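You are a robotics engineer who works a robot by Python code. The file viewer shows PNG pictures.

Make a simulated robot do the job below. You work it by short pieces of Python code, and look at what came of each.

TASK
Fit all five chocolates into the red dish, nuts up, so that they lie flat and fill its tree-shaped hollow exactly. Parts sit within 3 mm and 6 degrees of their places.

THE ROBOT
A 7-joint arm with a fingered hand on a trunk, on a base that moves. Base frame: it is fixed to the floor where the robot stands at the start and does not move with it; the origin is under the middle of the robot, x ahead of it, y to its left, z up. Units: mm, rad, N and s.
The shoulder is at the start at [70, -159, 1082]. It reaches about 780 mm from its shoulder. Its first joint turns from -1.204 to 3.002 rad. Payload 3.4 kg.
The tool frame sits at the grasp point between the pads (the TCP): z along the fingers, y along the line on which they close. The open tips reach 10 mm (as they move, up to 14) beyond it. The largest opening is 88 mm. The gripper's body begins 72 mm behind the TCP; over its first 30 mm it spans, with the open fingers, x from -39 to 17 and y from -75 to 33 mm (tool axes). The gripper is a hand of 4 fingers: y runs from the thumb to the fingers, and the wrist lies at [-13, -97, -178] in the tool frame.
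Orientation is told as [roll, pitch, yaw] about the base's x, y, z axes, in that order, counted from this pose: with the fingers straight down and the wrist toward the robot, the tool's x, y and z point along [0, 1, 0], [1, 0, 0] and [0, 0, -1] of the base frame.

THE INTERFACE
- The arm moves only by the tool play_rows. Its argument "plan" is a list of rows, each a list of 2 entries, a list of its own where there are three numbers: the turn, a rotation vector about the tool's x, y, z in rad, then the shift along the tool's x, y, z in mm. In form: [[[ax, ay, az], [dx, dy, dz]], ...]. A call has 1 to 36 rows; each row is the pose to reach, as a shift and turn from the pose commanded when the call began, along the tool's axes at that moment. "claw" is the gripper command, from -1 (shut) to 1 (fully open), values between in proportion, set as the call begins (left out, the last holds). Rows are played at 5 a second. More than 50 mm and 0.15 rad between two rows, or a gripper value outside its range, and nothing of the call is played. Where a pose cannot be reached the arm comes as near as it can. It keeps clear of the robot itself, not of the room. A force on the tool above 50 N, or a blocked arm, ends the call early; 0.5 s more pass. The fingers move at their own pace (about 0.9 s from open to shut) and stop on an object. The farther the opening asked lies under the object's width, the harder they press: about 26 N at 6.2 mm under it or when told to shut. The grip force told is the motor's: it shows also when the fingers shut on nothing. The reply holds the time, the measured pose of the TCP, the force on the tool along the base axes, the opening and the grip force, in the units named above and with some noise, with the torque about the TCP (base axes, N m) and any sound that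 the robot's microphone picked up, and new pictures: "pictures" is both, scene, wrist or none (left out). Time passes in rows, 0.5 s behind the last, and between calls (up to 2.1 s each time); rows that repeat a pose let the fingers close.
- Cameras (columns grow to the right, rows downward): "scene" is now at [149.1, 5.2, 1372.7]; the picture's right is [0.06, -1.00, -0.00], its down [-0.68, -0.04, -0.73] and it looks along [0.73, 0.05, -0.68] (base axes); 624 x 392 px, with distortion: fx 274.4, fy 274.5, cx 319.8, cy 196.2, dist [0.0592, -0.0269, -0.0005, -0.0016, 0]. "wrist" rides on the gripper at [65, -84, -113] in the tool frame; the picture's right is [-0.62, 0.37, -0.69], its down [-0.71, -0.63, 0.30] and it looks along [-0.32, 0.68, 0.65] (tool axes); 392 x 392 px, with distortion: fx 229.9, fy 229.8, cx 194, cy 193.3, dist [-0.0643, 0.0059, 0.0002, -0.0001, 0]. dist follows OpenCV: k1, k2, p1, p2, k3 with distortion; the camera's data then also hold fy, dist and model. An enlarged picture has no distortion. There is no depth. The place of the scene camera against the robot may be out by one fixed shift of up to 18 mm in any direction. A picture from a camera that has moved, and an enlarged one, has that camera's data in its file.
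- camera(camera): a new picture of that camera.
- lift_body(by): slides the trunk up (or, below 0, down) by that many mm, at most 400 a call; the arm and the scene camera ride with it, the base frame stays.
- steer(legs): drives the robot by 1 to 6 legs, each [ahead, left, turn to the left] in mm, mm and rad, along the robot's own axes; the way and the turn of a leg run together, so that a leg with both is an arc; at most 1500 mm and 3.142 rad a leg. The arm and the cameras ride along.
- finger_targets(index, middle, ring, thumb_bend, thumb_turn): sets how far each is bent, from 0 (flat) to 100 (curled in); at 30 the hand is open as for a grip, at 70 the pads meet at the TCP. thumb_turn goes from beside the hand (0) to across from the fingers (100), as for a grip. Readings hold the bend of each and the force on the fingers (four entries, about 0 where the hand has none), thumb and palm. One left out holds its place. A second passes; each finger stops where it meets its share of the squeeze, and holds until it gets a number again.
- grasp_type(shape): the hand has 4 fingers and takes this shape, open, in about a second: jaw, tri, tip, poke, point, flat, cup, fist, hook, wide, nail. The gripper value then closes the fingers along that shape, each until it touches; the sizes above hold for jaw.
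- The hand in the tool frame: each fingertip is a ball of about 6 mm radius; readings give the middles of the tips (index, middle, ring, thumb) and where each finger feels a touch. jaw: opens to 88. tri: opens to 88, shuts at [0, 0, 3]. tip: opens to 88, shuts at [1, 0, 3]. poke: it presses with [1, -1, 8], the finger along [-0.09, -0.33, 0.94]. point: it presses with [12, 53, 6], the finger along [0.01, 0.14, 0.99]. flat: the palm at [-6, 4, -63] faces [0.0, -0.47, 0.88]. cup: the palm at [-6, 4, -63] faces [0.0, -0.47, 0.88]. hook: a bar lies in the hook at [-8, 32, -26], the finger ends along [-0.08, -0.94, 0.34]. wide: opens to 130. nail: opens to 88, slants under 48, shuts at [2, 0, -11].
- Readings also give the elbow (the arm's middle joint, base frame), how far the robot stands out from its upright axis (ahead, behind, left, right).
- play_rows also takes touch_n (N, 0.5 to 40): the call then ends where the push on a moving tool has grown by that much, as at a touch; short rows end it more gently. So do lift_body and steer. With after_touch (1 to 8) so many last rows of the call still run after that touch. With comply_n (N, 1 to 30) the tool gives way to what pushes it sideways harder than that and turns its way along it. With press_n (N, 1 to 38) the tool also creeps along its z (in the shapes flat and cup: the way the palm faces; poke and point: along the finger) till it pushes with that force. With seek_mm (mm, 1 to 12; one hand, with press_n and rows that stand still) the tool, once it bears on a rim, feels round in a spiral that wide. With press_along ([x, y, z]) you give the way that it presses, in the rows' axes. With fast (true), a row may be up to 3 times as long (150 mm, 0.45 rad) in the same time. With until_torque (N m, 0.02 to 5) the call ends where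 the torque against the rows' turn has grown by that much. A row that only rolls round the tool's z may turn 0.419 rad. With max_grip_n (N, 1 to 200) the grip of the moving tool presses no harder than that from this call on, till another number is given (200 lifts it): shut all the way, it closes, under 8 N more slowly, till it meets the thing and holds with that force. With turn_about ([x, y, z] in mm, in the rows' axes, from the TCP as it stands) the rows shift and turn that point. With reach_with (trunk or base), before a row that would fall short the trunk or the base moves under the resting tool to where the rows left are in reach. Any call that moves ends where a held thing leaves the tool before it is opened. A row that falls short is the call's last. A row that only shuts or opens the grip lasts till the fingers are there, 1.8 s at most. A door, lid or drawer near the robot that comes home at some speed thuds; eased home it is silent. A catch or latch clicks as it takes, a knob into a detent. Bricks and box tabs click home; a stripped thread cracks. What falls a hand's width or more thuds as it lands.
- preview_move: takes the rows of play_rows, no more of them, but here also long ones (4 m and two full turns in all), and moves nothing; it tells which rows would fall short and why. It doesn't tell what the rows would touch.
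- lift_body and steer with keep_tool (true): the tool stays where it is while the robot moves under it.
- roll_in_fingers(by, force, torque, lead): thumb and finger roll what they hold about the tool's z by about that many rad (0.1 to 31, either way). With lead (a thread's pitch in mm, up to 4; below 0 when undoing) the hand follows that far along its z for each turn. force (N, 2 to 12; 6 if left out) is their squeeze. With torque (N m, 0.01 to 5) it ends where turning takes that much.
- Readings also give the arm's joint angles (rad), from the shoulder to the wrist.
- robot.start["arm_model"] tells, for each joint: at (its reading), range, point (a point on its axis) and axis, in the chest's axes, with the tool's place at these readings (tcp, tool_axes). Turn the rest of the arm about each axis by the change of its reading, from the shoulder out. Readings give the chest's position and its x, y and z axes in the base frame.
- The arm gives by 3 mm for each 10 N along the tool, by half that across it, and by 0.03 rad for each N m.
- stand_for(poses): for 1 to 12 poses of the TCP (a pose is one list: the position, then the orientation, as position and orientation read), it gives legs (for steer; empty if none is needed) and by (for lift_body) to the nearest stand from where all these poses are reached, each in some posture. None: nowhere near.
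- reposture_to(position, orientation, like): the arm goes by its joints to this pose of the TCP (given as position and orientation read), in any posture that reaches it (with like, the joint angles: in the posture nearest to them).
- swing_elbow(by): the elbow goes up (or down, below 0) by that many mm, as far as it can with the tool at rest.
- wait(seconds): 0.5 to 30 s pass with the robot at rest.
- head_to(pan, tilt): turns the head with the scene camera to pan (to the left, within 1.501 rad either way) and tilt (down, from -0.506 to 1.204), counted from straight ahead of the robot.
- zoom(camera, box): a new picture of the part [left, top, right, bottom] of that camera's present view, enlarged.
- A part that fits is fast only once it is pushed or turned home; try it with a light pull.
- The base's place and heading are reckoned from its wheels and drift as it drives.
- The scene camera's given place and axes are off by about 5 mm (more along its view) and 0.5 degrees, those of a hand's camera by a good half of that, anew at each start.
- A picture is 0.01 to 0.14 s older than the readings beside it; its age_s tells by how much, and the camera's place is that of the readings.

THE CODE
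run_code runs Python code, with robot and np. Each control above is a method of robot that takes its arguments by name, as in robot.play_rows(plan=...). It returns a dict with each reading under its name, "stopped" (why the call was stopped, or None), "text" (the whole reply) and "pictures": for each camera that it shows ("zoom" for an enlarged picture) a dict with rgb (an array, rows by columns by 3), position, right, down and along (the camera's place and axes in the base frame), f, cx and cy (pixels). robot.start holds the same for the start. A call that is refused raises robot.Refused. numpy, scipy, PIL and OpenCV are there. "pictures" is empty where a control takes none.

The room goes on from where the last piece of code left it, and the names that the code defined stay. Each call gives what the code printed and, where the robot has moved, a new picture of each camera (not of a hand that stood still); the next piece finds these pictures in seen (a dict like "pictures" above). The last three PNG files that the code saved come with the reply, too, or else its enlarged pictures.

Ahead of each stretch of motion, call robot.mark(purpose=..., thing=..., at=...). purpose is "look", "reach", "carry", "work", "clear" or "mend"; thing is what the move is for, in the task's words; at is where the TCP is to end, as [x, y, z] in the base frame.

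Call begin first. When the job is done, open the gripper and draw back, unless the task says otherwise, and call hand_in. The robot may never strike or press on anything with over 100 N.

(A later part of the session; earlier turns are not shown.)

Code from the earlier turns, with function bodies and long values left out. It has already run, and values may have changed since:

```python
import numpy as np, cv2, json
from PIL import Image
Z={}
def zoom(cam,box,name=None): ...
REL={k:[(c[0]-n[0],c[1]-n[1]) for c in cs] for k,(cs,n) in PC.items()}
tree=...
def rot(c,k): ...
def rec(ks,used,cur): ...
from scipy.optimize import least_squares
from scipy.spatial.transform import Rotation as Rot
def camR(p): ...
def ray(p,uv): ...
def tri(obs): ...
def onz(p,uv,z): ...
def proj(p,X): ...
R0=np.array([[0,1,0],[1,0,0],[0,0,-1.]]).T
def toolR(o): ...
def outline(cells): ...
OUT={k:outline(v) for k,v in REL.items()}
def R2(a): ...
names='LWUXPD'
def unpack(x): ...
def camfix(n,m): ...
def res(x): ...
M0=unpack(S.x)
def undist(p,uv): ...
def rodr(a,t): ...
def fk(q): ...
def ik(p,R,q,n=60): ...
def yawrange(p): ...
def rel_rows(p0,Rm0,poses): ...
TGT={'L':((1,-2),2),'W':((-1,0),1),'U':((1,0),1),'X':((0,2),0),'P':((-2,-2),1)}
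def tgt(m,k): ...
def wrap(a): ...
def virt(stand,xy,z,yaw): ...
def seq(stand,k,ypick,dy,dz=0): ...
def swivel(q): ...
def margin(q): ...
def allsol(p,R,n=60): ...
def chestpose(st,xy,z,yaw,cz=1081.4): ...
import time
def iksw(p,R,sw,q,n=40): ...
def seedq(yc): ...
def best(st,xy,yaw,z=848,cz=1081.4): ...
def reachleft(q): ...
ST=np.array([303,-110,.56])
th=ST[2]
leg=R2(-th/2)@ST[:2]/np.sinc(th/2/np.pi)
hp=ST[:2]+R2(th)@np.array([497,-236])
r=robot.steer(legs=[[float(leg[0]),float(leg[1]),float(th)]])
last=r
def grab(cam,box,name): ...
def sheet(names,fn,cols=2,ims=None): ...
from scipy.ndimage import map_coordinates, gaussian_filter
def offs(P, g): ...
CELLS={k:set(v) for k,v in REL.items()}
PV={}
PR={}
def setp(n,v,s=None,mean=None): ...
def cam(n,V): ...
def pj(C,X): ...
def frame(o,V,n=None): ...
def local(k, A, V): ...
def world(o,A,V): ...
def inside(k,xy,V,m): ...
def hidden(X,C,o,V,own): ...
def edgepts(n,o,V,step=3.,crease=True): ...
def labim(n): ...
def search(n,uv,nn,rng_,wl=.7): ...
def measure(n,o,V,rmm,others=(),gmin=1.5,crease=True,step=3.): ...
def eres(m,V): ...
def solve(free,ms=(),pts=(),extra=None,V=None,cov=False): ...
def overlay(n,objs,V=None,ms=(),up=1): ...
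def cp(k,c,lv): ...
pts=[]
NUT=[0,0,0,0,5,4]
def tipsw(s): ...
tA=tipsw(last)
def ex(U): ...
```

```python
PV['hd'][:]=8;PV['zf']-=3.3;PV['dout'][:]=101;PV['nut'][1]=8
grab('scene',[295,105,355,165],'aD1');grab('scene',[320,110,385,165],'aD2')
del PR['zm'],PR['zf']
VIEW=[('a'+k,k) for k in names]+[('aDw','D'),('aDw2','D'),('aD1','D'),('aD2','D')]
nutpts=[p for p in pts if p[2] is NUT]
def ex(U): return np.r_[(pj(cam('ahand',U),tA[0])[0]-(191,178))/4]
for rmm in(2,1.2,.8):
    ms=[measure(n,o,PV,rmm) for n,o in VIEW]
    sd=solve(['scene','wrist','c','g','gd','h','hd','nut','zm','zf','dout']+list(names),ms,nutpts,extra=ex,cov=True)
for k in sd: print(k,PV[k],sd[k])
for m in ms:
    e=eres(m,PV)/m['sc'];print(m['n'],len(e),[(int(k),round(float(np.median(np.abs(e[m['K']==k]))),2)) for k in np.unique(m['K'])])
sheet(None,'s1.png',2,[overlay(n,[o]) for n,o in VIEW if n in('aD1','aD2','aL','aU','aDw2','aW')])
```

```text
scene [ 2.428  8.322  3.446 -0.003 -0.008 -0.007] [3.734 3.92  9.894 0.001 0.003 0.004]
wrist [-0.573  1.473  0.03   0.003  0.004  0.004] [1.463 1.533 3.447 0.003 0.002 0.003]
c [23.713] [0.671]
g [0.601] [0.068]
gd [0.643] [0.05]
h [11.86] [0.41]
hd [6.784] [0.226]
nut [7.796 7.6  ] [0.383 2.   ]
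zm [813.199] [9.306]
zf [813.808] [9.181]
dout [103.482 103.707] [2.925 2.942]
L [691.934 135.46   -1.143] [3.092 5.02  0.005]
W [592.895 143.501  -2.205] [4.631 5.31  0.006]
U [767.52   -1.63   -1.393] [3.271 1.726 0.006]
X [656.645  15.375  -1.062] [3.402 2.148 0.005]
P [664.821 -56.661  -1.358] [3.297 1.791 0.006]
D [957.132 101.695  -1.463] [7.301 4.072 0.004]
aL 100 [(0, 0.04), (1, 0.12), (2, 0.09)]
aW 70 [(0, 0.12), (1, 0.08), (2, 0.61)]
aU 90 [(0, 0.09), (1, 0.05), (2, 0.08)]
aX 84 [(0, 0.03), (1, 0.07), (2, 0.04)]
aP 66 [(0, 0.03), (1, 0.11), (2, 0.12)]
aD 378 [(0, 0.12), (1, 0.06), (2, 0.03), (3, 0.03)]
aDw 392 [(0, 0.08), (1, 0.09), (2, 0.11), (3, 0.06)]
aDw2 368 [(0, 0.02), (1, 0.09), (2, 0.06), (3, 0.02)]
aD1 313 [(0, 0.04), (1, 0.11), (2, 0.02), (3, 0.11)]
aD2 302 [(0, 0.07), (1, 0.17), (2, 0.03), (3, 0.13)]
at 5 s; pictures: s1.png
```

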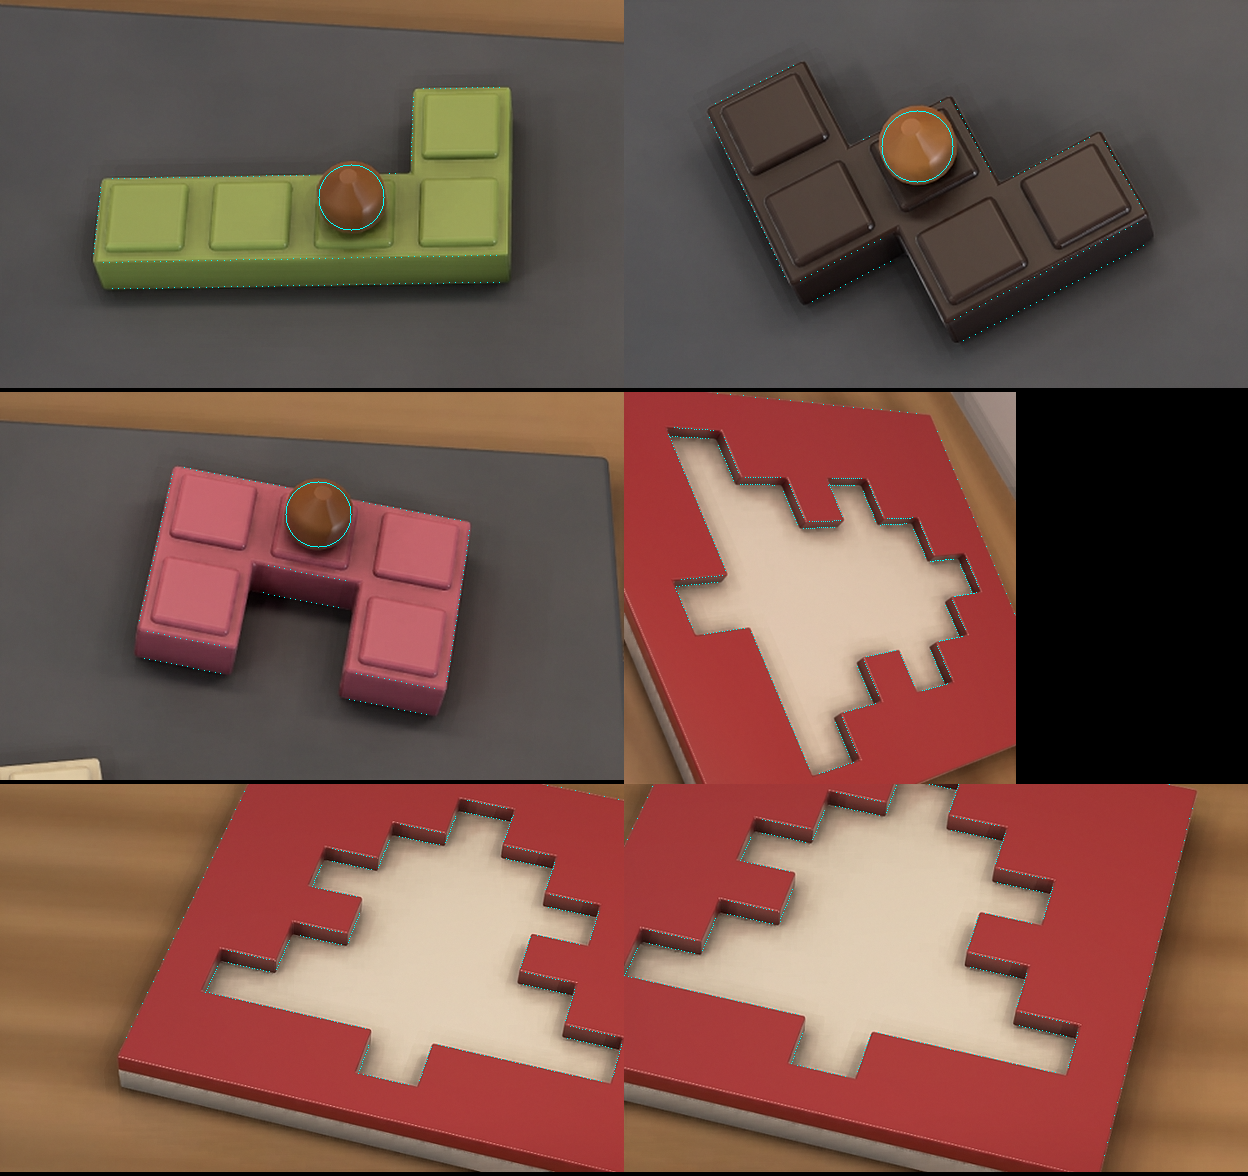

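```python
def tochest(p,R,s=None):
    s=s or last;A=np.array(s['chest axes']);return A@(np.array(p)-np.array(s['chest position'])),A@R
def fromchest(p,s=None):
    s=s or last;return np.array(s['chest axes']).T@p+np.array(s['chest position'])
qn=np.array(last['joint angles']);print(fromchest(fk(qn)[0]),last['position'])
def tgt2(k,V=None):
    V=V or PV;D=V['D'];return np.r_[D[:2]+R2(D[2])@np.array(TGT[k][0])*V['c'][0],D[2]+TGT[k][1]*np.pi/2]
for k in TGT: print(k,tgt2(k),wrap(tgt2(k)[2]-PV[k][2]))
C=cam('aD',PV)
grab('scene',[400,165,490,235],'ajar')
for yaw in(.6,1.0):
 for sw in(1.6,1.9,2.2):
  p,R=tochest([*PV['X'][:2],930],toolR([0,0,yaw]));q,ok=iksw(p,R,sw,seedq(yaw-.56))
  print(yaw,sw,ok,q,round(margin(q),2))
  for s in np.linspace(0,1,6)[1:-1]:
    x,Rx,P,A=fk(qn+(q-qn)*s);print('    ',np.round(fromchest(x)),'tilt',round(np.degrees(np.arccos(-Rx[2,2]))),'elbow',np.round(P[3]))
for k,y in(('L',-.6),('L',-.75),('W',-.55),('W',-.65),('U',-.1),('P',-.1),('X',1.0),('X',1.2)):
    st=np.r_[last['chest position'][:2],.565];dy=wrap(tgt2(k)[2]-PV[k][2])
    a=best(st,PV[k][:2],y,z=838);b=best(st,tgt2(k)[:2],y+dy,z=838)
    print(k,y,round(a[0],2),a[1],round(b[0],2),b[1])
```

```text
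[ 852.942  -44.281 1002.644] [853.4, -44.7, 1000.9]
L [912.537  73.009   1.679] 2.8213898694755883
W [954.576 125.269   0.108] 2.3132232908892254
U [959.687  78.12    0.108] 1.5013166069051378
X [1004.281  106.805   -1.463] -0.40115482574592143
P [904.872 143.734   0.108] 1.4657745470826962
0.6 1.6 True [ 1.683  1.06   1.597  2.609 -2.081 -1.551  1.517] -0.1
     [762.   2. 851.] tilt 14 elbow [ 246. -166.  220.]
     [651.  42. 799.] tilt 21 elbow [ 282. -226.  171.]
     [588.  70. 822.] tilt 19 elbow [ 293. -285.  115.]
     [598.  69. 876.] tilt 12 elbow [ 275. -340.   60.]
0.6 1.9 True [ 2.235  0.987  1.06   2.609 -2.004 -1.297  1.648] -0.1
     [797. -18. 894.] tilt 9 elbow [ 220. -165.  238.]
     [723.  11. 843.] tilt 14 elbow [ 241. -224.  213.]
     [666.  33. 844.] tilt 14 elbow [ 249. -281.  179.]
     [644.  38. 880.] tilt 9 elbow [ 241. -333.  139.]
0.6 2.2 True [ 2.599  0.799  0.712  2.609 -1.956 -1.036  1.77 ] -0.1
     [814. -29. 925.] tilt 6 elbow [ 202. -157.  248.]
     [760.  -9. 882.] tilt 10 elbow [ 210. -207.  239.]
     [709.  10. 874.] tilt 10 elbow [ 212. -257.  222.]
     [673.  20. 893.] tilt 7 elbow [ 208. -303.  198.]
1.0 1.6 True [ 1.738  1.231  1.533  2.587 -1.978 -1.212  1.017] -0.07
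     [759.   5. 857.] tilt 14 elbow [ 243. -176.  221.]
     [649.  50. 811.] tilt 21 elbow [ 275. -245.  172.]
     [589.  78. 837.] tilt 20 elbow [ 277. -311.  113.]
     [600.  72. 888.] tilt 13 elbow [ 247. -368.   58.]
1.0 1.9 True [ 2.443  1.111  0.813  2.587 -1.936 -0.949  1.138] -0.07
     [805. -26. 911.] tilt 7 elbow [ 210. -173.  244.]
     [742.   1. 865.] tilt 12 elbow [ 221. -240.  223.]
     [687.  23. 863.] tilt 12 elbow [ 220. -302.  189.]
     [658.  31. 891.] tilt 8 elbow [ 206. -356.  146.]
1.0 2.2 True [ 2.765  0.874  0.475  2.587 -1.931 -0.684  1.275] -0.07
     [819. -38. 940.] tilt 4 elbow [ 194. -162.  253.]
     [772. -20. 902.] tilt 8 elbow [ 193. -218.  246.]
     [724.  -1. 892.] tilt 8 elbow [ 188. -272.  229.]
     [683.  12. 903.] tilt 6 elbow [ 178. -321.  202.]
L -0.6 0.33 [ 1.986  0.043  0.917  1.703 -1.497 -1.5    2.669] 0.35 [ 1.526  0.371  1.192  0.385 -0.571 -1.481 -1.758]
L -0.75 0.26 [ 1.967  0.019  0.919  1.629 -1.414 -1.543  2.742] 0.64 [ 1.452  0.54   1.564  0.674 -0.933 -1.354 -1.484]
W -0.55 0.13 [ 2.017 -0.136  1.016  1.811 -1.396 -1.531  2.876] -9 None
W -0.65 0.08 [ 2.007 -0.147  1.014  1.767 -1.34  -1.55   2.925] -9 None
U -0.1 0.29 [ 2.235  0.612  0.582  2.228 -2.061 -1.184  2.307] 0.86 [ 1.784  0.542  0.741  0.894 -0.326 -0.743 -1.062]
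P -0.1 -0.13 [ 2.301  0.593  0.541  2.641 -2.143 -1.345  2.667] 1.02 [ 1.456  0.619  1.543  1.113 -1.369 -0.837 -0.409]
X 1.0 -0.04 [ 1.443  1.212  1.387  2.556 -2.424 -1.094  1.11 ] 0.83 [ 1.457  0.53   1.55   0.865 -1.839 -0.839  0.411]
X 1.2 -0.0 [ 1.412  1.264  1.434  2.517 -2.29  -0.95   0.813] 0.75 [ 1.455  0.523  1.555  0.787 -1.616 -0.803  0.044]
at 5 s; pictures: 044_zoom.png
```

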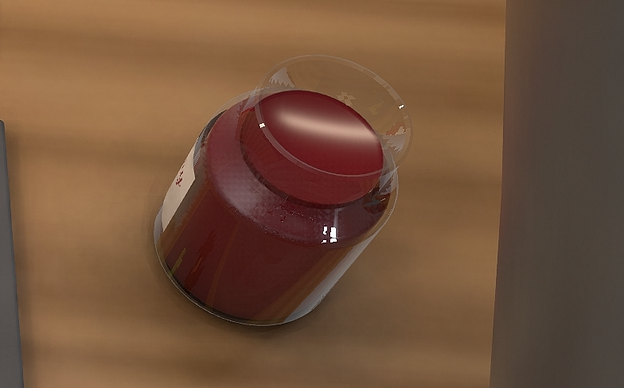

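```python
def TR(yaw,lean=0.): return toolR([0,0,yaw])@Rot.from_rotvec([0,lean,0]).as_matrix()
print(TR(0,-.2)@np.array([-13,-97,-178]))
def best2(xy,z,yaw,lean,dz=0,sws=(1.6,1.95,2.3)):
    p,R=tochest([*xy,z-dz],TR(yaw,lean));b=(-9,None)
    for sw in sws:
        q,ok=iksw(p,R,sw,seedq(yaw-.56),15)
        if ok and q[5]<0 and margin(q)>b[0]: b=(margin(q),q)
    return b
t=time.time()
YS=dict(L=(-.9,-.7,-.5),W=(-.8,-.65,-.5,-.35),U=(-.5,-.3,-.1),P=(-.8,-.6,-.4,-.2),X=(1.3,1.6,1.9,-.6,-.4))
for dz in(0,-60):
 for lean in(0,-.15,-.25):
  o=[]
  for k,ys in YS.items():
    v=[]
    for y in ys:
        dy=wrap(tgt2(k)[2]-PV[k][2])+(np.pi/2 if k=='X' and y<0 else 0)
        a=min(best2(PV[k][:2],838,y,lean,dz)[0],best2(PV[k][:2],890,y,lean,dz)[0]);b=best2(tgt2(k)[:2],838,y+dy,lean,dz)[0]
        v.append((round(min(a,b),2),y,round(a,2),round(b,2)))
    o.append((k,[float(x) for x in max(v)]))
  print(dz,lean,o)
print(time.time()-t)
```

```text
[-97.     22.622 177.035]
0 0 [('L', [0.29, -0.7, 0.29, 0.57]), ('W', [0.0, -0.8, 0.0, 0.55]), ('U', [0.39, -0.5, 0.39, 1.12]), ('P', [-0.0, -0.6, -0.0, 1.0]), ('X', [0.15, -0.4, 0.15, 0.77])]
0 -0.15 [('L', [0.39, -0.5, 0.39, 0.67]), ('W', [0.24, -0.5, 0.24, 0.51]), ('U', [0.5, -0.5, 0.5, 1.12]), ('P', [0.12, -0.8, 0.12, 0.86]), ('X', [0.26, -0.4, 0.26, 0.85])]
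0 -0.25 [('L', [0.33, -0.5, 0.33, 0.86]), ('W', [0.23, -0.35, 0.23, 0.57]), ('U', [0.49, -0.3, 0.49, 1.13]), ('P', [0.23, -0.8, 0.23, 0.79]), ('X', [0.34, -0.6, 0.34, 0.82])]
-60 0 [('L', [0.31, -0.7, 0.31, 0.63]), ('W', [0.14, -0.65, 0.14, 0.26]), ('U', [0.39, -0.5, 0.39, 1.12]), ('P', [0.07, -0.8, 0.07, 0.99]), ('X', [0.18, -0.6, 0.18, 0.88])]
-60 -0.15 [('L', [0.3, -0.5, 0.3, 0.69]), ('W', [0.24, -0.5, 0.24, 0.58]), ('U', [0.44, -0.5, 0.44, 1.1]), ('P', [0.17, -0.8, 0.17, 0.94]), ('X', [0.33, -0.6, 0.33, 0.89])]
-60 -0.25 [('L', [0.23, -0.5, 0.23, 0.85]), ('W', [0.23, -0.35, 0.23, 0.64]), ('U', [0.46, -0.3, 0.46, 1.09]), ('P', [0.24, -0.8, 0.24, 0.9]), ('X', [0.32, -0.4, 0.32, 0.9])]
14.10627293586731
at 5 s; pictures: none, as the robot has not moved
```

```python
LEAN=-.17
def ori(R): return Rot.from_matrix(R@R0.T).as_euler('xyz')
C=cam('ajar',PV)
def back(C,uv,z):
    d=C[1].T@np.array([(uv[0]-C[3])/C[2],(uv[1]-C[4])/C[2],1]);return C[0]+d*(z-C[0][2])/d[2]
print('jar base',back(C,(245,265),807),[(z,np.round(back(C,(332,115),z))) for z in(890,910,930)])
for z in(920,950):
 for sw in(1.9,2.1,2.3):
  p,R=tochest([*PV['U'][:2],z],TR(-.5,LEAN));q,ok=iksw(p,R,sw,seedq(-.5-.56))
  print(z,sw,ok,q,round(margin(q),2))
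  for s in np.linspace(0,1,6)[1:]:
    x,Rx,P,A=fk(qn+(q-qn)*s);print('    ',np.round(fromchest(x)),'tilt',round(np.degrees(np.arccos(-Rx[2,2]))),'elbow',np.round(P[3]),'wrist',np.round(P[5]))
```

```text
jar base [ 798.562 -166.478  807.   ] [(890, array([ 815., -166.,  890.])), (910, array([ 798., -161.,  910.])), (930, array([ 780., -156.,  930.]))]
920 1.9 True [ 1.974  0.7    1.17   1.997 -1.741 -1.865  2.205] 0.14
     [845.   3. 908.] tilt 3 elbow [ 232. -148.  230.] wrist [ 423. -191.   11.]
     [814.  41. 855.] tilt 3 elbow [ 266. -191.  199.] wrist [ 422. -126.  -41.]
     [783.  60. 847.] tilt 4 elbow [ 287. -234.  161.] wrist [412. -73. -50.]
     [768.  48. 873.] tilt 5 elbow [ 294. -276.  121.] wrist [409. -49. -25.]
     [767.  -2. 920.] tilt 10 elbow [ 286. -318.   81.] wrist [414. -61.  17.]
920 2.1 True [ 2.163  0.616  0.951  1.997 -1.623 -1.701  2.224] 0.31
     [855.  -5. 927.] tilt 0 elbow [ 223. -145.  236.] wrist [ 421. -201.   26.]
     [836.  26. 881.] tilt 1 elbow [ 251. -184.  214.] wrist [ 425. -146.  -20.]
     [809.  40. 866.] tilt 2 elbow [ 270. -224.  186.] wrist [419. -97. -34.]
     [784.  32. 882.] tilt 5 elbow [ 280. -262.  155.] wrist [414. -66. -18.]
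     [767.  -2. 920.] tilt 10 elbow [ 279. -300.  122.] wrist [414. -61.  17.]
920 2.3 True [ 2.316  0.504  0.766  1.997 -1.51  -1.536  2.223] 0.47
     [863. -11. 944.] tilt 1 elbow [ 216. -140.  240.] wrist [ 419. -208.   39.]
     [852.  14. 904.] tilt 2 elbow [ 238. -174.  225.] wrist [ 426. -160.   -1.]
     [827.  25. 886.] tilt 1 elbow [ 255. -208.  205.] wrist [ 423. -115.  -17.]
     [797.  20. 892.] tilt 4 elbow [ 266. -242.  183.] wrist [418. -79.  -9.]
     [767.  -2. 920.] tilt 10 elbow [ 271. -275.  158.] wrist [414. -61.  17.]
950 1.9 True [ 2.034  0.703  1.199  1.986 -1.688 -1.905  2.165] 0.1
     [848.   6. 914.] tilt 2 elbow [ 230. -148.  231.] wrist [ 424. -189.   15.]
     [818.  46. 868.] tilt 2 elbow [ 261. -191.  204.] wrist [ 423. -123.  -31.]
     [788.  65. 865.] tilt 3 elbow [ 281. -234.  169.] wrist [415. -70. -34.]
     [771.  51. 897.] tilt 5 elbow [ 288. -277.  132.] wrist [411. -46.  -2.]
     [767.  -2. 950.] tilt 10 elbow [ 280. -318.   94.] wrist [414. -61.  47.]
950 2.1 True [ 2.225  0.624  0.976  1.985 -1.572 -1.741  2.175] 0.27
     [858.  -3. 934.] tilt 1 elbow [ 220. -145.  237.] wrist [ 422. -200.   31.]
     [841.  30. 893.] tilt 1 elbow [ 246. -185.  218.] wrist [ 426. -144.  -10.]
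     [814.  44. 885.] tilt 1 elbow [ 263. -225.  193.] wrist [422. -94. -17.]
     [788.  34. 907.] tilt 4 elbow [ 272. -264.  165.] wrist [416. -64.   5.]
     [767.  -2. 950.] tilt 10 elbow [ 270. -302.  135.] wrist [414. -61.  47.]
950 2.3 True [ 2.382  0.515  0.787  1.985 -1.458 -1.577  2.166] 0.43
     [865.  -9. 950.] tilt 2 elbow [ 213. -140.  242.] wrist [ 419. -207.   44.]
     [856.  17. 917.] tilt 3 elbow [ 232. -175.  229.] wrist [ 427. -159.   10.]
     [832.  28. 906.] tilt 2 elbow [ 247. -210.  212.] wrist [ 425. -113.   -0.]
     [801.  22. 917.] tilt 4 elbow [ 256. -244.  193.] wrist [420. -78.  14.]
     [767.  -2. 950.] tilt 10 elbow [ 259. -278.  170.] wrist [414. -61.  47.]
at 5 s; pictures: none, as the robot has not moved
```

```python
P1=np.r_[PV['U'][:2],925.];R1=TR(-.5,LEAN)
p,R=tochest(P1,R1);q,ok=iksw(p,R,2.25,seedq(-.5-.56));print(q,ok)
robot.mark(purpose='reach',thing='the pink chocolate',at=[float(PV['U'][0]),float(PV['U'][1]),838.])
r=robot.grasp_type(shape='tri');print(r['fingertips'],r['bend'],r['gripper_width'])
r=robot.reposture_to(position=P1.tolist(),orientation=ori(R1).tolist(),like=q.tolist());last=r;print(r['text']);print(P1,ori(R1))
CMD=[P1.copy(),R1.copy()]
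```

```text
[ 2.292  0.536  0.813  1.996 -1.529 -1.584  2.216] True
[[7.3, 49.2, 2.1], [-7.1, 49.9, 2.9], [-20.5, -4.9, -41.9], [0.1, -49.9, 1.3]] [31.0, 30.0, 92.0, 30.0, 97.0] 86.3
time: 8.8
position: [768.2, -2.2, 923.7]
orientation: [-0.168, -0.001, -0.5]
force: [-0.1, 0.0, 0.7]
torque: [-0.02, -0.04, 0.03]
gripper_width: 86.3
grasp_force: 0.0
shape: tri
bend: [31.0, 30.0, 95.0, 30.0, 97.0]
finger forces: [0.1, 0.0, 0.0, 0.0, 0.0, 0.1]
fingertips: [[7.3, 49.2, 2.1], [-7.1, 49.9, 2.9], [-21.2, -5.4, -46.9], [0.1, -49.9, 1.3]]
joint angles: [2.34, 0.487, 0.749, 1.995, -1.489, -1.522, 2.215]
elbow: [683.5, -197.0, 1244.4]
trunk travel left (down, up): [-704.0, 136.0]
robot x, y, heading: [305.0, -106.4, 0.565]
stands out: [494.0, 255.0, 259.0, 346.0]
chest position: [309.8, -109.5, 1083.1]
chest axes: [[0.8445, 0.5355, -0.0006], [-0.5355, 0.8445, 0.001], [0.0011, -0.0005, 1.0]]
head pan, tilt: [-0.148, 1.0]
[767.52  -1.63 925.  ] [-0.17  0.   -0.5 ]
at 9 s; pictures: scene, wrist
```

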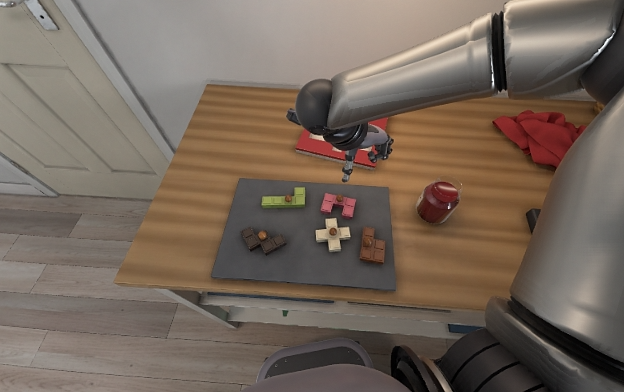

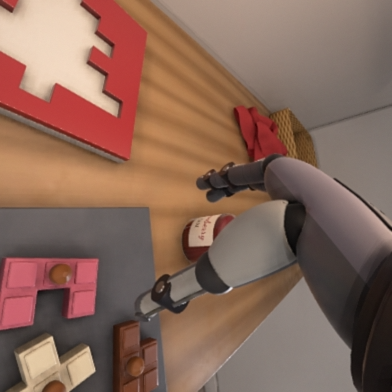

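```python
ng=[0]
def grab(cam_,box,name,grp=None):
    p=zoom(cam_,[int(round(b)) for b in box],name);p['cam']=cam_;p['state']=last
    if grp:
        p['grp']=grp
        if grp not in PV: setp(grp,[0]*6,[.4,.4,.4,.0012,.0012,.0012])
    return p
for n,b in dict(bL=[252,178,316,218],bW=[232,220,296,260],bU=[306,184,370,224],bX=[301,215,365,255],bP=[341,225,405,265]).items(): grab('scene',b,n,'gbs')
grab('scene',[325,125,405,190],'bhand','gbs')
grab('wrist',[0,240,110,350],'bUw','gbw');grab('wrist',[0,0,165,165],'bDw','gbw');grab('wrist',[0,262,170,392],'bXw','gbw')
print(Z['bL']['position'],Z['aL']['position'],Z['bUw']['position'])
sheet(None,'s1.png',2,[overlay('b'+k,[k]) for k in 'LWUXP']+[Z['bhand']['rgb']])
sheet(None,'s2.png',3,[overlay('bUw',['U']),overlay('bDw',['D']),overlay('bXw',['X','P'])])
```

```text
[ 425.8  -50.8 1350.5] [ 426.1  -50.8 1349.6] [ 734.7  111.4 1024.8]
at 9 s; pictures: s1.png, s2.png
```

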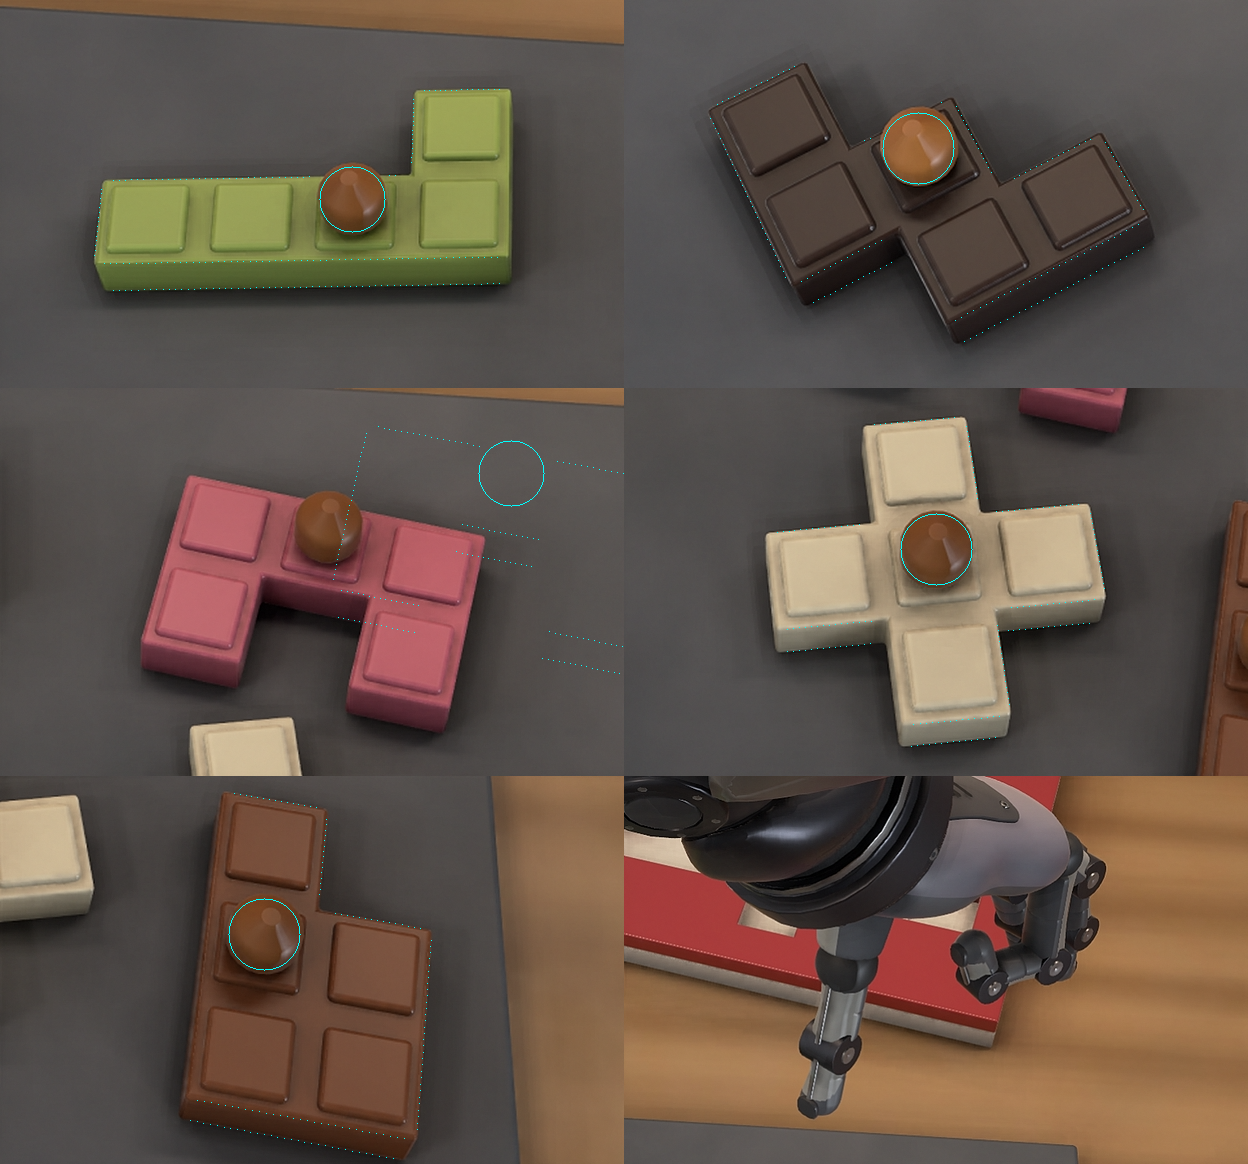

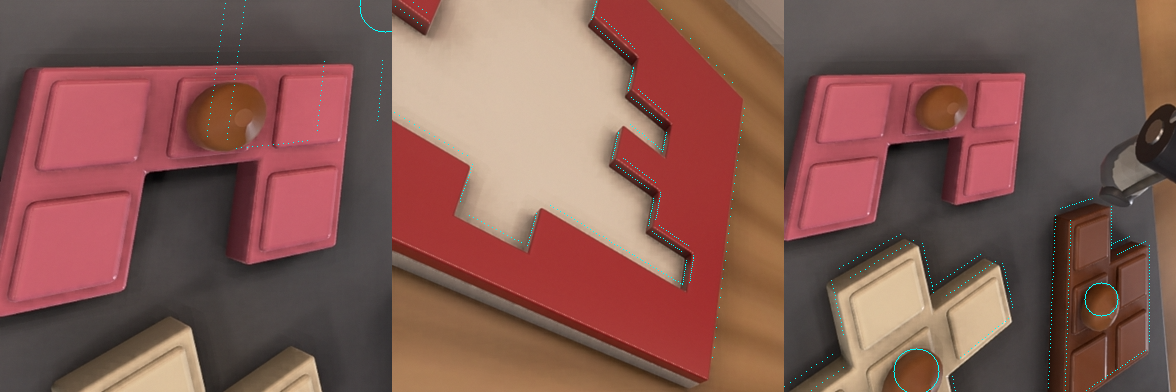

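```python
setp('U0',PV['U']);PR.pop('U0',None)
VIEW=[(n,'U0' if o=='U' else o) for n,o in VIEW]
nutpts=[(n,'U0' if o=='U' else o,A,uv,s) for n,o,A,uv,s in nutpts]
for n,g in(('aL','gas'),('aW','gas'),('aU','gas'),('aX','gas'),('aP','gas'),('aD','gas'),('aD1','gas'),('aD2','gas'),('ahand','gas'),('aDw','gaw'),('aDw2','gaw')):
    Z[n]['grp']=g;setp(g,[0]*6,[.4,.4,.4,.0012,.0012,.0012])
p2=[('bU','U',cp('U',c,1),np.array(uv),1.5) for c,uv in[((-1.5,.5),(187,88)),((1.5,.5),(485,149)),((1.5,-1.5),(451,316)),((-1.5,-1.5),(142,250))]]
p2+=[('bUw','U',cp('U',c,1),np.array(uv),1.5) for c,uv in[((-1.5,.5),(27,69)),((1.5,.5),(353,65)),((1.5,-1.5),(336,247)),((-.5,-1.5),(126,291))]]
p2+=[('bDw','D',cp('D',c,2),np.array(uv),1.5) for c,uv in[((-.5,-3.5),(64,215)),((.5,-3.5),(137,252)),((3.5,-2.5),(294,291)),((.5,-2.5),(148,208))]]
p2+=[('bXw','X',cp('X',(.5,1.5),1),np.array((135,244)),2),('bXw','X',cp('X',(1.5,.5),1),np.array((218,266)),2)]
solve(['U'],pts=p2[:4])
FREE=['scene','wrist','c','g','gd','h','hd','nut','zm','zf','dout','U0','gas','gaw','gbs','gbw']+list(names)
ms=[measure(n,o,PV,.8,step=6) for n,o in VIEW]
t=time.time();solve(FREE,ms,nutpts+p2,extra=ex);print(time.time()-t)
VIEW+=[('b'+k,k) for k in 'LWUXP']+[('bUw','U'),('bDw','D'),('bXw','X'),('bXw','U')]
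for rmm in(1.5,.8):
    ms=[measure(n,o,PV,rmm,step=5) for n,o in VIEW]
    sd=solve(FREE,ms,nutpts,extra=ex,cov=True)
for k in sd: print(k,PV[k],sd[k])
for m in ms:
    e=eres(m,PV)/m['sc'];print(m['n'],len(e),[(int(k),round(float(np.median(np.abs(e[m['K']==k]))),2)) for k in np.unique(m['K'])])
sheet(None,'s2.png',3,[overlay('bUw',['U','X']),overlay('bDw',['D']),overlay('bXw',['X','P','U'])])
```

```text
6.817008018493652
scene [-0.135 10.554 -4.434 -0.002 -0.007 -0.006] [2.135 2.003 4.196 0.002 0.003 0.004]
wrist [-1.248  0.804 -2.558  0.002  0.004  0.004] [1.338 1.123 1.428 0.003 0.002 0.003]
c [24.025] [0.186]
g [0.586] [0.046]
gd [0.657] [0.055]
h [12.043] [0.232]
hd [6.876] [0.157]
nut [7.901 7.6  ] [0.327 2.   ]
zm [811.062] [2.24]
zf [811.021] [2.347]
dout [104.951 105.089] [0.82  0.845]
U0 [764.864  -0.772  -1.393] [1.087 0.782 0.006]
gas [-0.019  0.022 -0.004 -0.    -0.     0.   ] [0.372 0.37  0.325 0.001 0.001 0.001]
gaw [-0.081  0.122 -0.022  0.     0.     0.001] [0.392 0.392 0.386 0.001 0.001 0.001]
gbs [ 0.019 -0.01  -0.001  0.    -0.    -0.   ] [0.372 0.371 0.325 0.001 0.001 0.001]
gbw [ 0.049 -0.101 -0.012  0.    -0.    -0.   ] [0.396 0.392 0.384 0.001 0.001 0.001]
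L [688.176 138.122  -1.142] [1.612 1.183 0.005]
W [587.888 146.326  -2.202] [2.299 1.474 0.005]
U [734.03   33.186  -1.407] [1.238 0.778 0.005]
X [652.532  16.409  -1.061] [1.769 1.041 0.005]
P [660.868 -56.642  -1.356] [1.739 1.25  0.005]
D [957.411 104.229  -1.462] [1.111 0.97  0.004]
aL 61 [(0, 0.03), (1, 0.08), (2, 0.12)]
aW 43 [(0, 0.16), (1, 0.08), (2, 0.81)]
aU 52 [(0, 0.07), (1, 0.09), (2, 0.04)]
aX 48 [(0, 0.02), (1, 0.08), (2, 0.06)]
aP 39 [(0, 0.04), (1, 0.15), (2, 0.08)]
aD 255 [(0, 0.12), (1, 0.05), (2, 0.03), (3, 0.05)]
aDw 251 [(0, 0.08), (1, 0.11), (2, 0.13), (3, 0.04)]
aDw2 227 [(0, 0.03), (1, 0.11), (2, 0.05), (3, 0.04)]
aD1 193 [(0, 0.04), (1, 0.13), (2, 0.03), (3, 0.06)]
aD2 189 [(0, 0.07), (1, 0.17), (2, 0.03), (3, 0.11)]
bL 61 [(0, 0.03), (1, 0.08), (2, 0.12)]
bW 41 [(0, 0.16), (1, 0.04), (2, 0.81)]
bU 48 [(0, 0.02), (1, 0.12), (2, 0.06)]
bX 48 [(0, 0.05), (1, 0.07), (2, 0.05)]
bP 39 [(0, 0.03), (1, 0.13), (2, 0.11)]
bUw 36 [(0, 0.05), (1, 0.07), (2, 0.23)]
bDw 136 [(0, 0.03), (1, 0.08), (2, 0.05), (3, 0.06)]
bXw 36 [(0, 0.03), (1, 0.15), (2, 0.18)]
bXw 39 [(0, 0.05), (1, 0.14), (2, 0.2)]
at 9 s; pictures: s2.png
```

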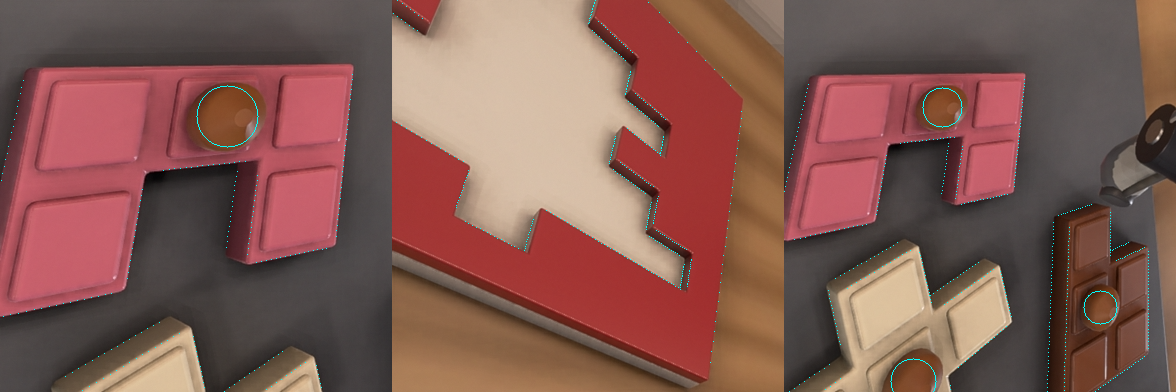

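```python
from scipy.spatial.transform import Slerp
def pathposes(wps,vmax=42,wmax=.135,nmin=2,blend=25.,ease=True):
    """smooth rows from the commanded pose through the way points (corners rounded)"""
    Ps=[CMD[0]]+[np.array(w[0],float) for w in wps];Rs=Rot.from_matrix([CMD[1]]+[w[1] for w in wps])
    seg=[max(np.linalg.norm(Ps[i+1]-Ps[i])/vmax,(Rs[i].inv()*Rs[i+1]).magnitude()/wmax,1e-3) for i in range(len(wps))]
    S=np.r_[0,np.cumsum(seg)];sl=Slerp(S,Rs);Ps=np.array(Ps)
    n=max(nmin,int(np.ceil(S[-1]+(1.2 if ease else 0))))
    w=np.ones(n)
    if ease and n>=3: w[0]=.5;w[-1]=.35
    u=np.cumsum(w)/w.sum()*S[-1];out=[]
    for s in u:
        s=min(s,S[-1]);b=min(blend/vmax,s,S[-1]-s);ss=np.clip(s+np.linspace(-b,b,9),0,S[-1])
        out.append((np.array([np.interp(ss,S,Ps[:,j]).mean() for j in range(3)]),sl(ss).mean().as_matrix()))
    return out
def play(poses,preview=False,**kw):
    global last
    rows=rel_rows(CMD[0],CMD[1],poses)
    if preview: return robot.preview_move(plan=rows)['text']
    r=robot.play_rows(plan=rows,**kw);last=r
    if r['stopped']: CMD[0]=np.array(r['position']);CMD[1]=toolR(r['orientation'])
    else: CMD[0]=np.array(poses[-1][0]).copy();CMD[1]=poses[-1][1].copy()
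    return r
def show(r,more=()):
    for k in('stopped','time','position','orientation','force','torque','gripper_width','grasp_force','fingertips','finger forces','joint angles','chest position')+tuple(more): print(k,r.get(k))
    print('cmd',CMD[0],ori(CMD[1]))
    print([l for l in r['text'].split('\n') if l.split(':')[0] not in r])
RG=TR(-.5,LEAN)
nutU=np.r_[PV['U'][:2],831.]
pre=nutU+np.array([0,0,28.])-RG@np.array([0,0,6.])
ps=pathposes([(pre+[4,-4,25],RG),(pre,RG)]);print(play(ps,preview=True))
robot.mark(purpose='reach',thing='the pink chocolate',at=(nutU+[0,0,7]).tolist())
r=play(ps,claw=-.3);show(r)
```

```text
every row is in reach
fingertips at the last pose, as now bent (base frame): [[781.0, 16.0, 862.0], [775.0, 4.0, 863.0], [723.0, 26.0, 915.0], [691.0, 58.0, 864.0]]
stopped None
time 10.2
position [734.9, 35.7, 864.2]
orientation [-0.168, -0.002, -0.5]
force [-0.5, -0.2, 0.2]
torque [0.02, -0.01, 0.03]
gripper_width 31.3
grasp_force 0.0
fingertips [[7.8, 17.7, 2.3], [-7.0, 19.0, 2.4], [-20.6, -5.4, -47.9], [0.6, -17.9, 1.0]]
finger forces [0.0, 0.0, 0.1, 0.0, 0.1, 0.1]
joint angles [2.173, 0.311, 0.775, 1.95, -1.499, -1.463, 2.4]
chest position [309.7, -109.3, 1082.6]
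cmd [734.517  34.077 864.914] [-0.17  0.   -0.5 ]
[]
at 10 s; pictures: scene, wrist
```

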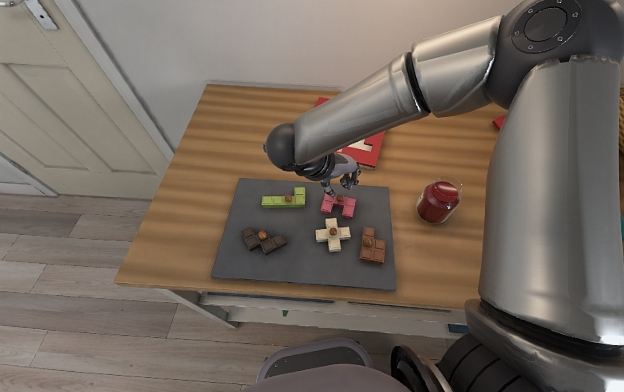

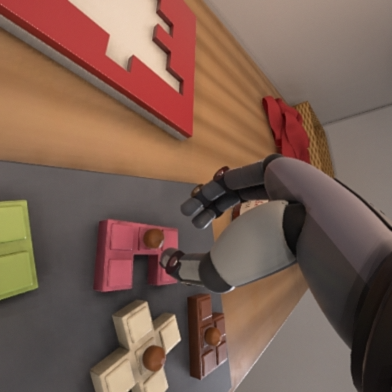

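```python
grab('wrist',[85,185,215,315],'cUw','gcw');grab('wrist',[80,285,240,392],'cXw','gcw');grab('wrist',[40,0,200,150],'cDw','gcw')
grab('scene',[306,170,374,222],'cU','gcs')
def camtool(n):
    p=Z[n];M=camR(p);Mt=np.array([[-0.62,0.37,-0.69],[-0.71,-0.63,0.30],[-0.32,0.68,0.65]])
    s=p['state'];Rt=toolR(s['orientation']);return Rt.T@(p['position']-np.array(s['position'])),M@Rt
for n in('aDw','aDw2','bUw','bDw','bXw','cUw','cXw','cDw'): print(n,Z[n]['position'],camtool(n)[0],camtool(n)[1].ravel())
def drawtips(im,n,s=None,up=1):
    C=cam(n,PV);s=s or Z[n]['state']
    for X in tipsw(s):
        u=pj(C,X)[0];zc=(X-C[0])@C[1][2];cv2.circle(im,tuple(int(v) for v in np.round((u+.5)*up-.5)),int(6*C[2]/zc*up),(0,255,0),1)
    return im
sheet(None,'s1.png',2,[drawtips(overlay('cUw',['U'],up=2),'cUw',up=2),drawtips(overlay('cU',['U']),'cU')])
sheet(None,'s2.png',2,[overlay('cXw',['X','P']),overlay('cDw',['D'])])
```

```text
aDw [ 749.2  -33.5 1115.6] [  65.2    -82.484 -114.388] [-0.62   0.368 -0.693 -0.715 -0.629  0.306 -0.323  0.685  0.653]
aDw2 [ 749.2  -33.5 1115.6] [  65.2    -82.484 -114.388] [-0.62   0.368 -0.693 -0.715 -0.629  0.306 -0.323  0.685  0.653]
bUw [ 734.7  111.4 1024.8] [  65.536  -83.761 -113.744] [-0.619  0.37  -0.693 -0.715 -0.63   0.303 -0.325  0.683  0.654]
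bDw [ 734.7  111.4 1024.8] [  65.536  -83.761 -113.744] [-0.619  0.37  -0.693 -0.715 -0.63   0.303 -0.325  0.683  0.654]
bXw [ 734.7  111.4 1024.8] [  65.536  -83.761 -113.744] [-0.619  0.37  -0.693 -0.715 -0.63   0.303 -0.325  0.683  0.654]
cUw [700.9 149.9 965.4] [  65.788  -84.386 -113.974] [-0.619  0.369 -0.694 -0.715 -0.63   0.303 -0.325  0.684  0.653]
cXw [700.9 149.9 965.4] [  65.788  -84.386 -113.974] [-0.619  0.369 -0.694 -0.715 -0.63   0.303 -0.325  0.684  0.653]
cDw [700.9 149.9 965.4] [  65.788  -84.386 -113.974] [-0.619  0.369 -0.694 -0.715 -0.63   0.303 -0.325  0.684  0.653]
at 10 s; pictures: s1.png, s2.png
```

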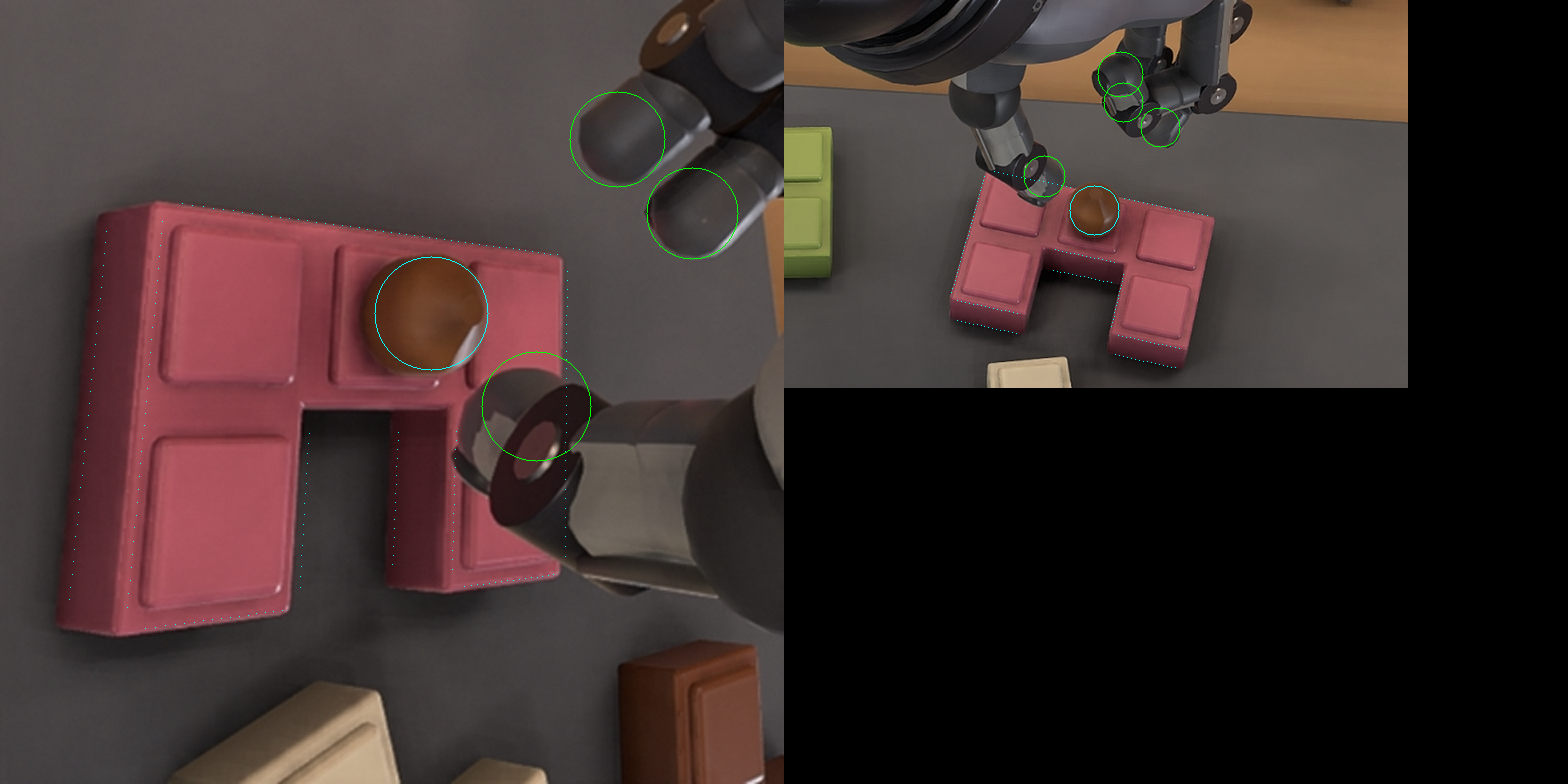

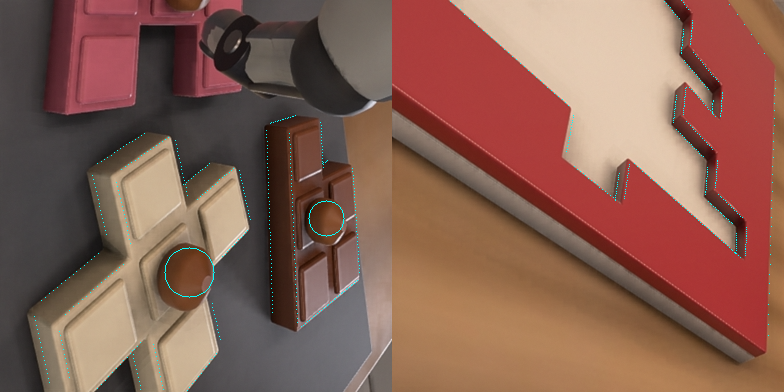

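```python
def polymask(n,polys):
    m=np.zeros(Z[n]['rgb'].shape[:2],np.uint8)
    for P in polys: cv2.fillPoly(m,[np.round(np.array(P)).astype(np.int32)],1)
    Z[n]['mask']=m>0
polymask('cUw',[[(218,215),(240,175),(300,180),(392,170),(392,330),(290,305),(235,270)],[(275,40),(330,0),(392,0),(392,135),(320,135)]])
polymask('cU',[[(165,80),(250,80),(268,210),(225,210),(185,170)]])
VIEW+=[('cUw','U'),('cXw','X'),('cXw','P'),('cDw','D'),('cU','U')]
FREE+=['gcw','gcs']
PR['c']=(np.array([24.]),np.array([.03]))
tipobs=[('cUw',0,(311,69)),('cUw',1,(347.5,106))]
CAMT=np.array([65.4,-83.9,-113.4]);CAMM=np.mean([camtool(n)[1] for n in('aDw','bUw','cUw')],0);u_,s_,v_=np.linalg.svd(CAMM);CAMM=u_@v_
def toolpose(n,V=None):
    """tool pose from the (noise free) hand camera pose, with that view's own correction"""
    p=Z[n];M=camR(p);pos=np.array(p['position'],float)
    if V is not None and p.get('grp') in V:
        e=V[p['grp']];pos=pos+M.T@e[:3];M=Rot.from_rotvec(e[3:]).as_matrix()@M
    Rt=M.T@CAMM;return pos-Rt@CAMT,Rt
def ex(U):
    r=[(pj(cam('ahand',U),tA[0])[0]-(191,178))/6]
    for n,i,uv in tipobs:
        t,Rt=toolpose(n,U);r.append((pj(cam(n,U),t+Rt@np.array(Z[n]['state']['fingertips'][i]))[0]-uv)/3)
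    return np.concatenate(r)
t=time.time()
for rmm in(1.8,.8):
    ms=[measure(n,o,PV,rmm,step=6,crease=(o!='W')) for n,o in VIEW]
    sd=solve(FREE,ms,nutpts,extra=ex,cov=True)
print(time.time()-t)
for k in sd: print(k,PV[k],sd[k])
for m in ms[-6:]:
    e=eres(m,PV)/m['sc'];print(m['n'],len(e),[(int(k),round(float(np.median(np.abs(e[m['K']==k]))),2)) for k in np.unique(m['K'])])
print(ex(PV),toolpose('cUw',PV)[0],ori(toolpose('cUw',PV)[1]),CMD[0])
```

```text
14.120700359344482
scene [-1.07  10.319 -3.683 -0.002 -0.008 -0.006] [1.931 1.024 1.192 0.001 0.002 0.003]
wrist [-1.582  0.707 -1.727  0.003  0.005  0.003] [0.557 0.684 0.888 0.003 0.002 0.002]
c [24.009] [0.029]
g [0.517] [0.039]
gd [0.655] [0.052]
h [11.898] [0.171]
hd [6.88] [0.136]
nut [8.08 7.6 ] [0.322 2.   ]
zm [810.464] [0.856]
zf [810.382] [0.931]
dout [104.913 104.979] [0.159 0.24 ]
U0 [764.915  -0.115  -1.393] [0.597 0.634 0.006]
gas [-0.01   0.013  0.015 -0.    -0.    -0.   ] [0.364 0.361 0.324 0.001 0.001 0.001]
gaw [-0.14   0.015 -0.106 -0.     0.     0.001] [0.345 0.383 0.364 0.001 0.001 0.001]
gbs [-0.011 -0.007  0.014  0.     0.    -0.   ] [0.364 0.362 0.325 0.001 0.001 0.001]
gbw [-0.22  -0.088 -0.542  0.     0.    -0.001] [0.3   0.318 0.289 0.001 0.001 0.001]
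L [688.289 138.762  -1.143] [0.655 0.847 0.005]
W [587.852 146.837  -2.206] [0.726 1.17  0.005]
U [734.112  33.843  -1.407] [0.545 0.69  0.004]
X [652.564  17.156  -1.061] [0.593 0.935 0.004]
P [660.903 -55.902  -1.355] [0.718 0.924 0.005]
D [957.345 104.725  -1.462] [0.598 0.654 0.004]
gcw [ 0.308 -0.067  0.644  0.    -0.     0.   ] [0.307 0.319 0.291 0.001 0.001 0.001]
gcs [ 0.02   0.006 -0.032  0.    -0.     0.   ] [0.369 0.369 0.395 0.001 0.001 0.001]
bXw 37 [(0, 0.04), (1, 0.02), (2, 0.1)]
cUw 49 [(0, 0.08), (1, 0.02), (2, 0.2)]
cXw 59 [(0, 0.03), (1, 0.09), (2, 0.05)]
cXw 49 [(0, 0.08), (1, 0.09), (2, 0.41)]
cDw 137 [(0, 0.03), (1, 0.08), (2, 0.09), (3, 0.04)]
cU 41 [(0, 0.04), (1, 0.07), (2, 0.04)]
[ 0.832  0.169 -0.244  0.385  0.305  0.361] [734.882  35.63  864.64 ] [-0.169 -0.002 -0.501] [734.517  34.077 864.914]
at 10 s; pictures: none, as the robot has not moved
```

```python
NUTT=np.array([.5,.9,3.6])
def nutw(o): return world(o,np.array([[0,0,0,0,5,4.]]),PV)[0]
err=toolpose('cUw',PV)[0]-CMD[0]
g=nutw('U')-RG@NUTT;print(g,err)
ps=pathposes([(g-err*np.array([.6,.6,0]),RG)],vmax=16)
r=play(ps,touch_n=4);show(r)
grab('wrist',[120,170,250,300],'dUw','gdw');print(toolpose('dUw'),g)
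sheet(None,'s1.png',1,[drawtips(overlay('dUw',['U'],up=2),'dUw',up=2)])
```

```text
[733.378  34.377 834.074] [ 0.365  1.554 -0.274]
stopped None
time 11.8
position [734.1, 33.7, 835.3]
orientation [-0.168, -0.002, -0.5]
force [0.5, -0.2, 1.4]
torque [0.01, 0.03, 0.01]
gripper_width 30.5
grasp_force 0.1
fingertips [[6.7, 21.0, 3.8], [-7.1, 20.9, 3.1], [-20.5, -5.7, -45.5], [0.1, -21.4, 2.9]]
finger forces [0.0, 0.0, 0.1, 0.1, 1.4, 0.1]
joint angles [2.114, 0.276, 0.735, 1.936, -1.539, -1.412, 2.449]
chest position [309.6, -109.2, 1082.6]
cmd [733.159  33.444 834.074] [-0.17  0.   -0.5 ]
[]
(array([733.324,  34.323, 834.541]), array([[ 0.473,  0.878, -0.081],
       [ 0.865, -0.48 , -0.148],
       [-0.169, -0.   , -0.986]])) [733.378  34.377 834.074]
at 12 s; pictures: scene, wrist, s1.png
```

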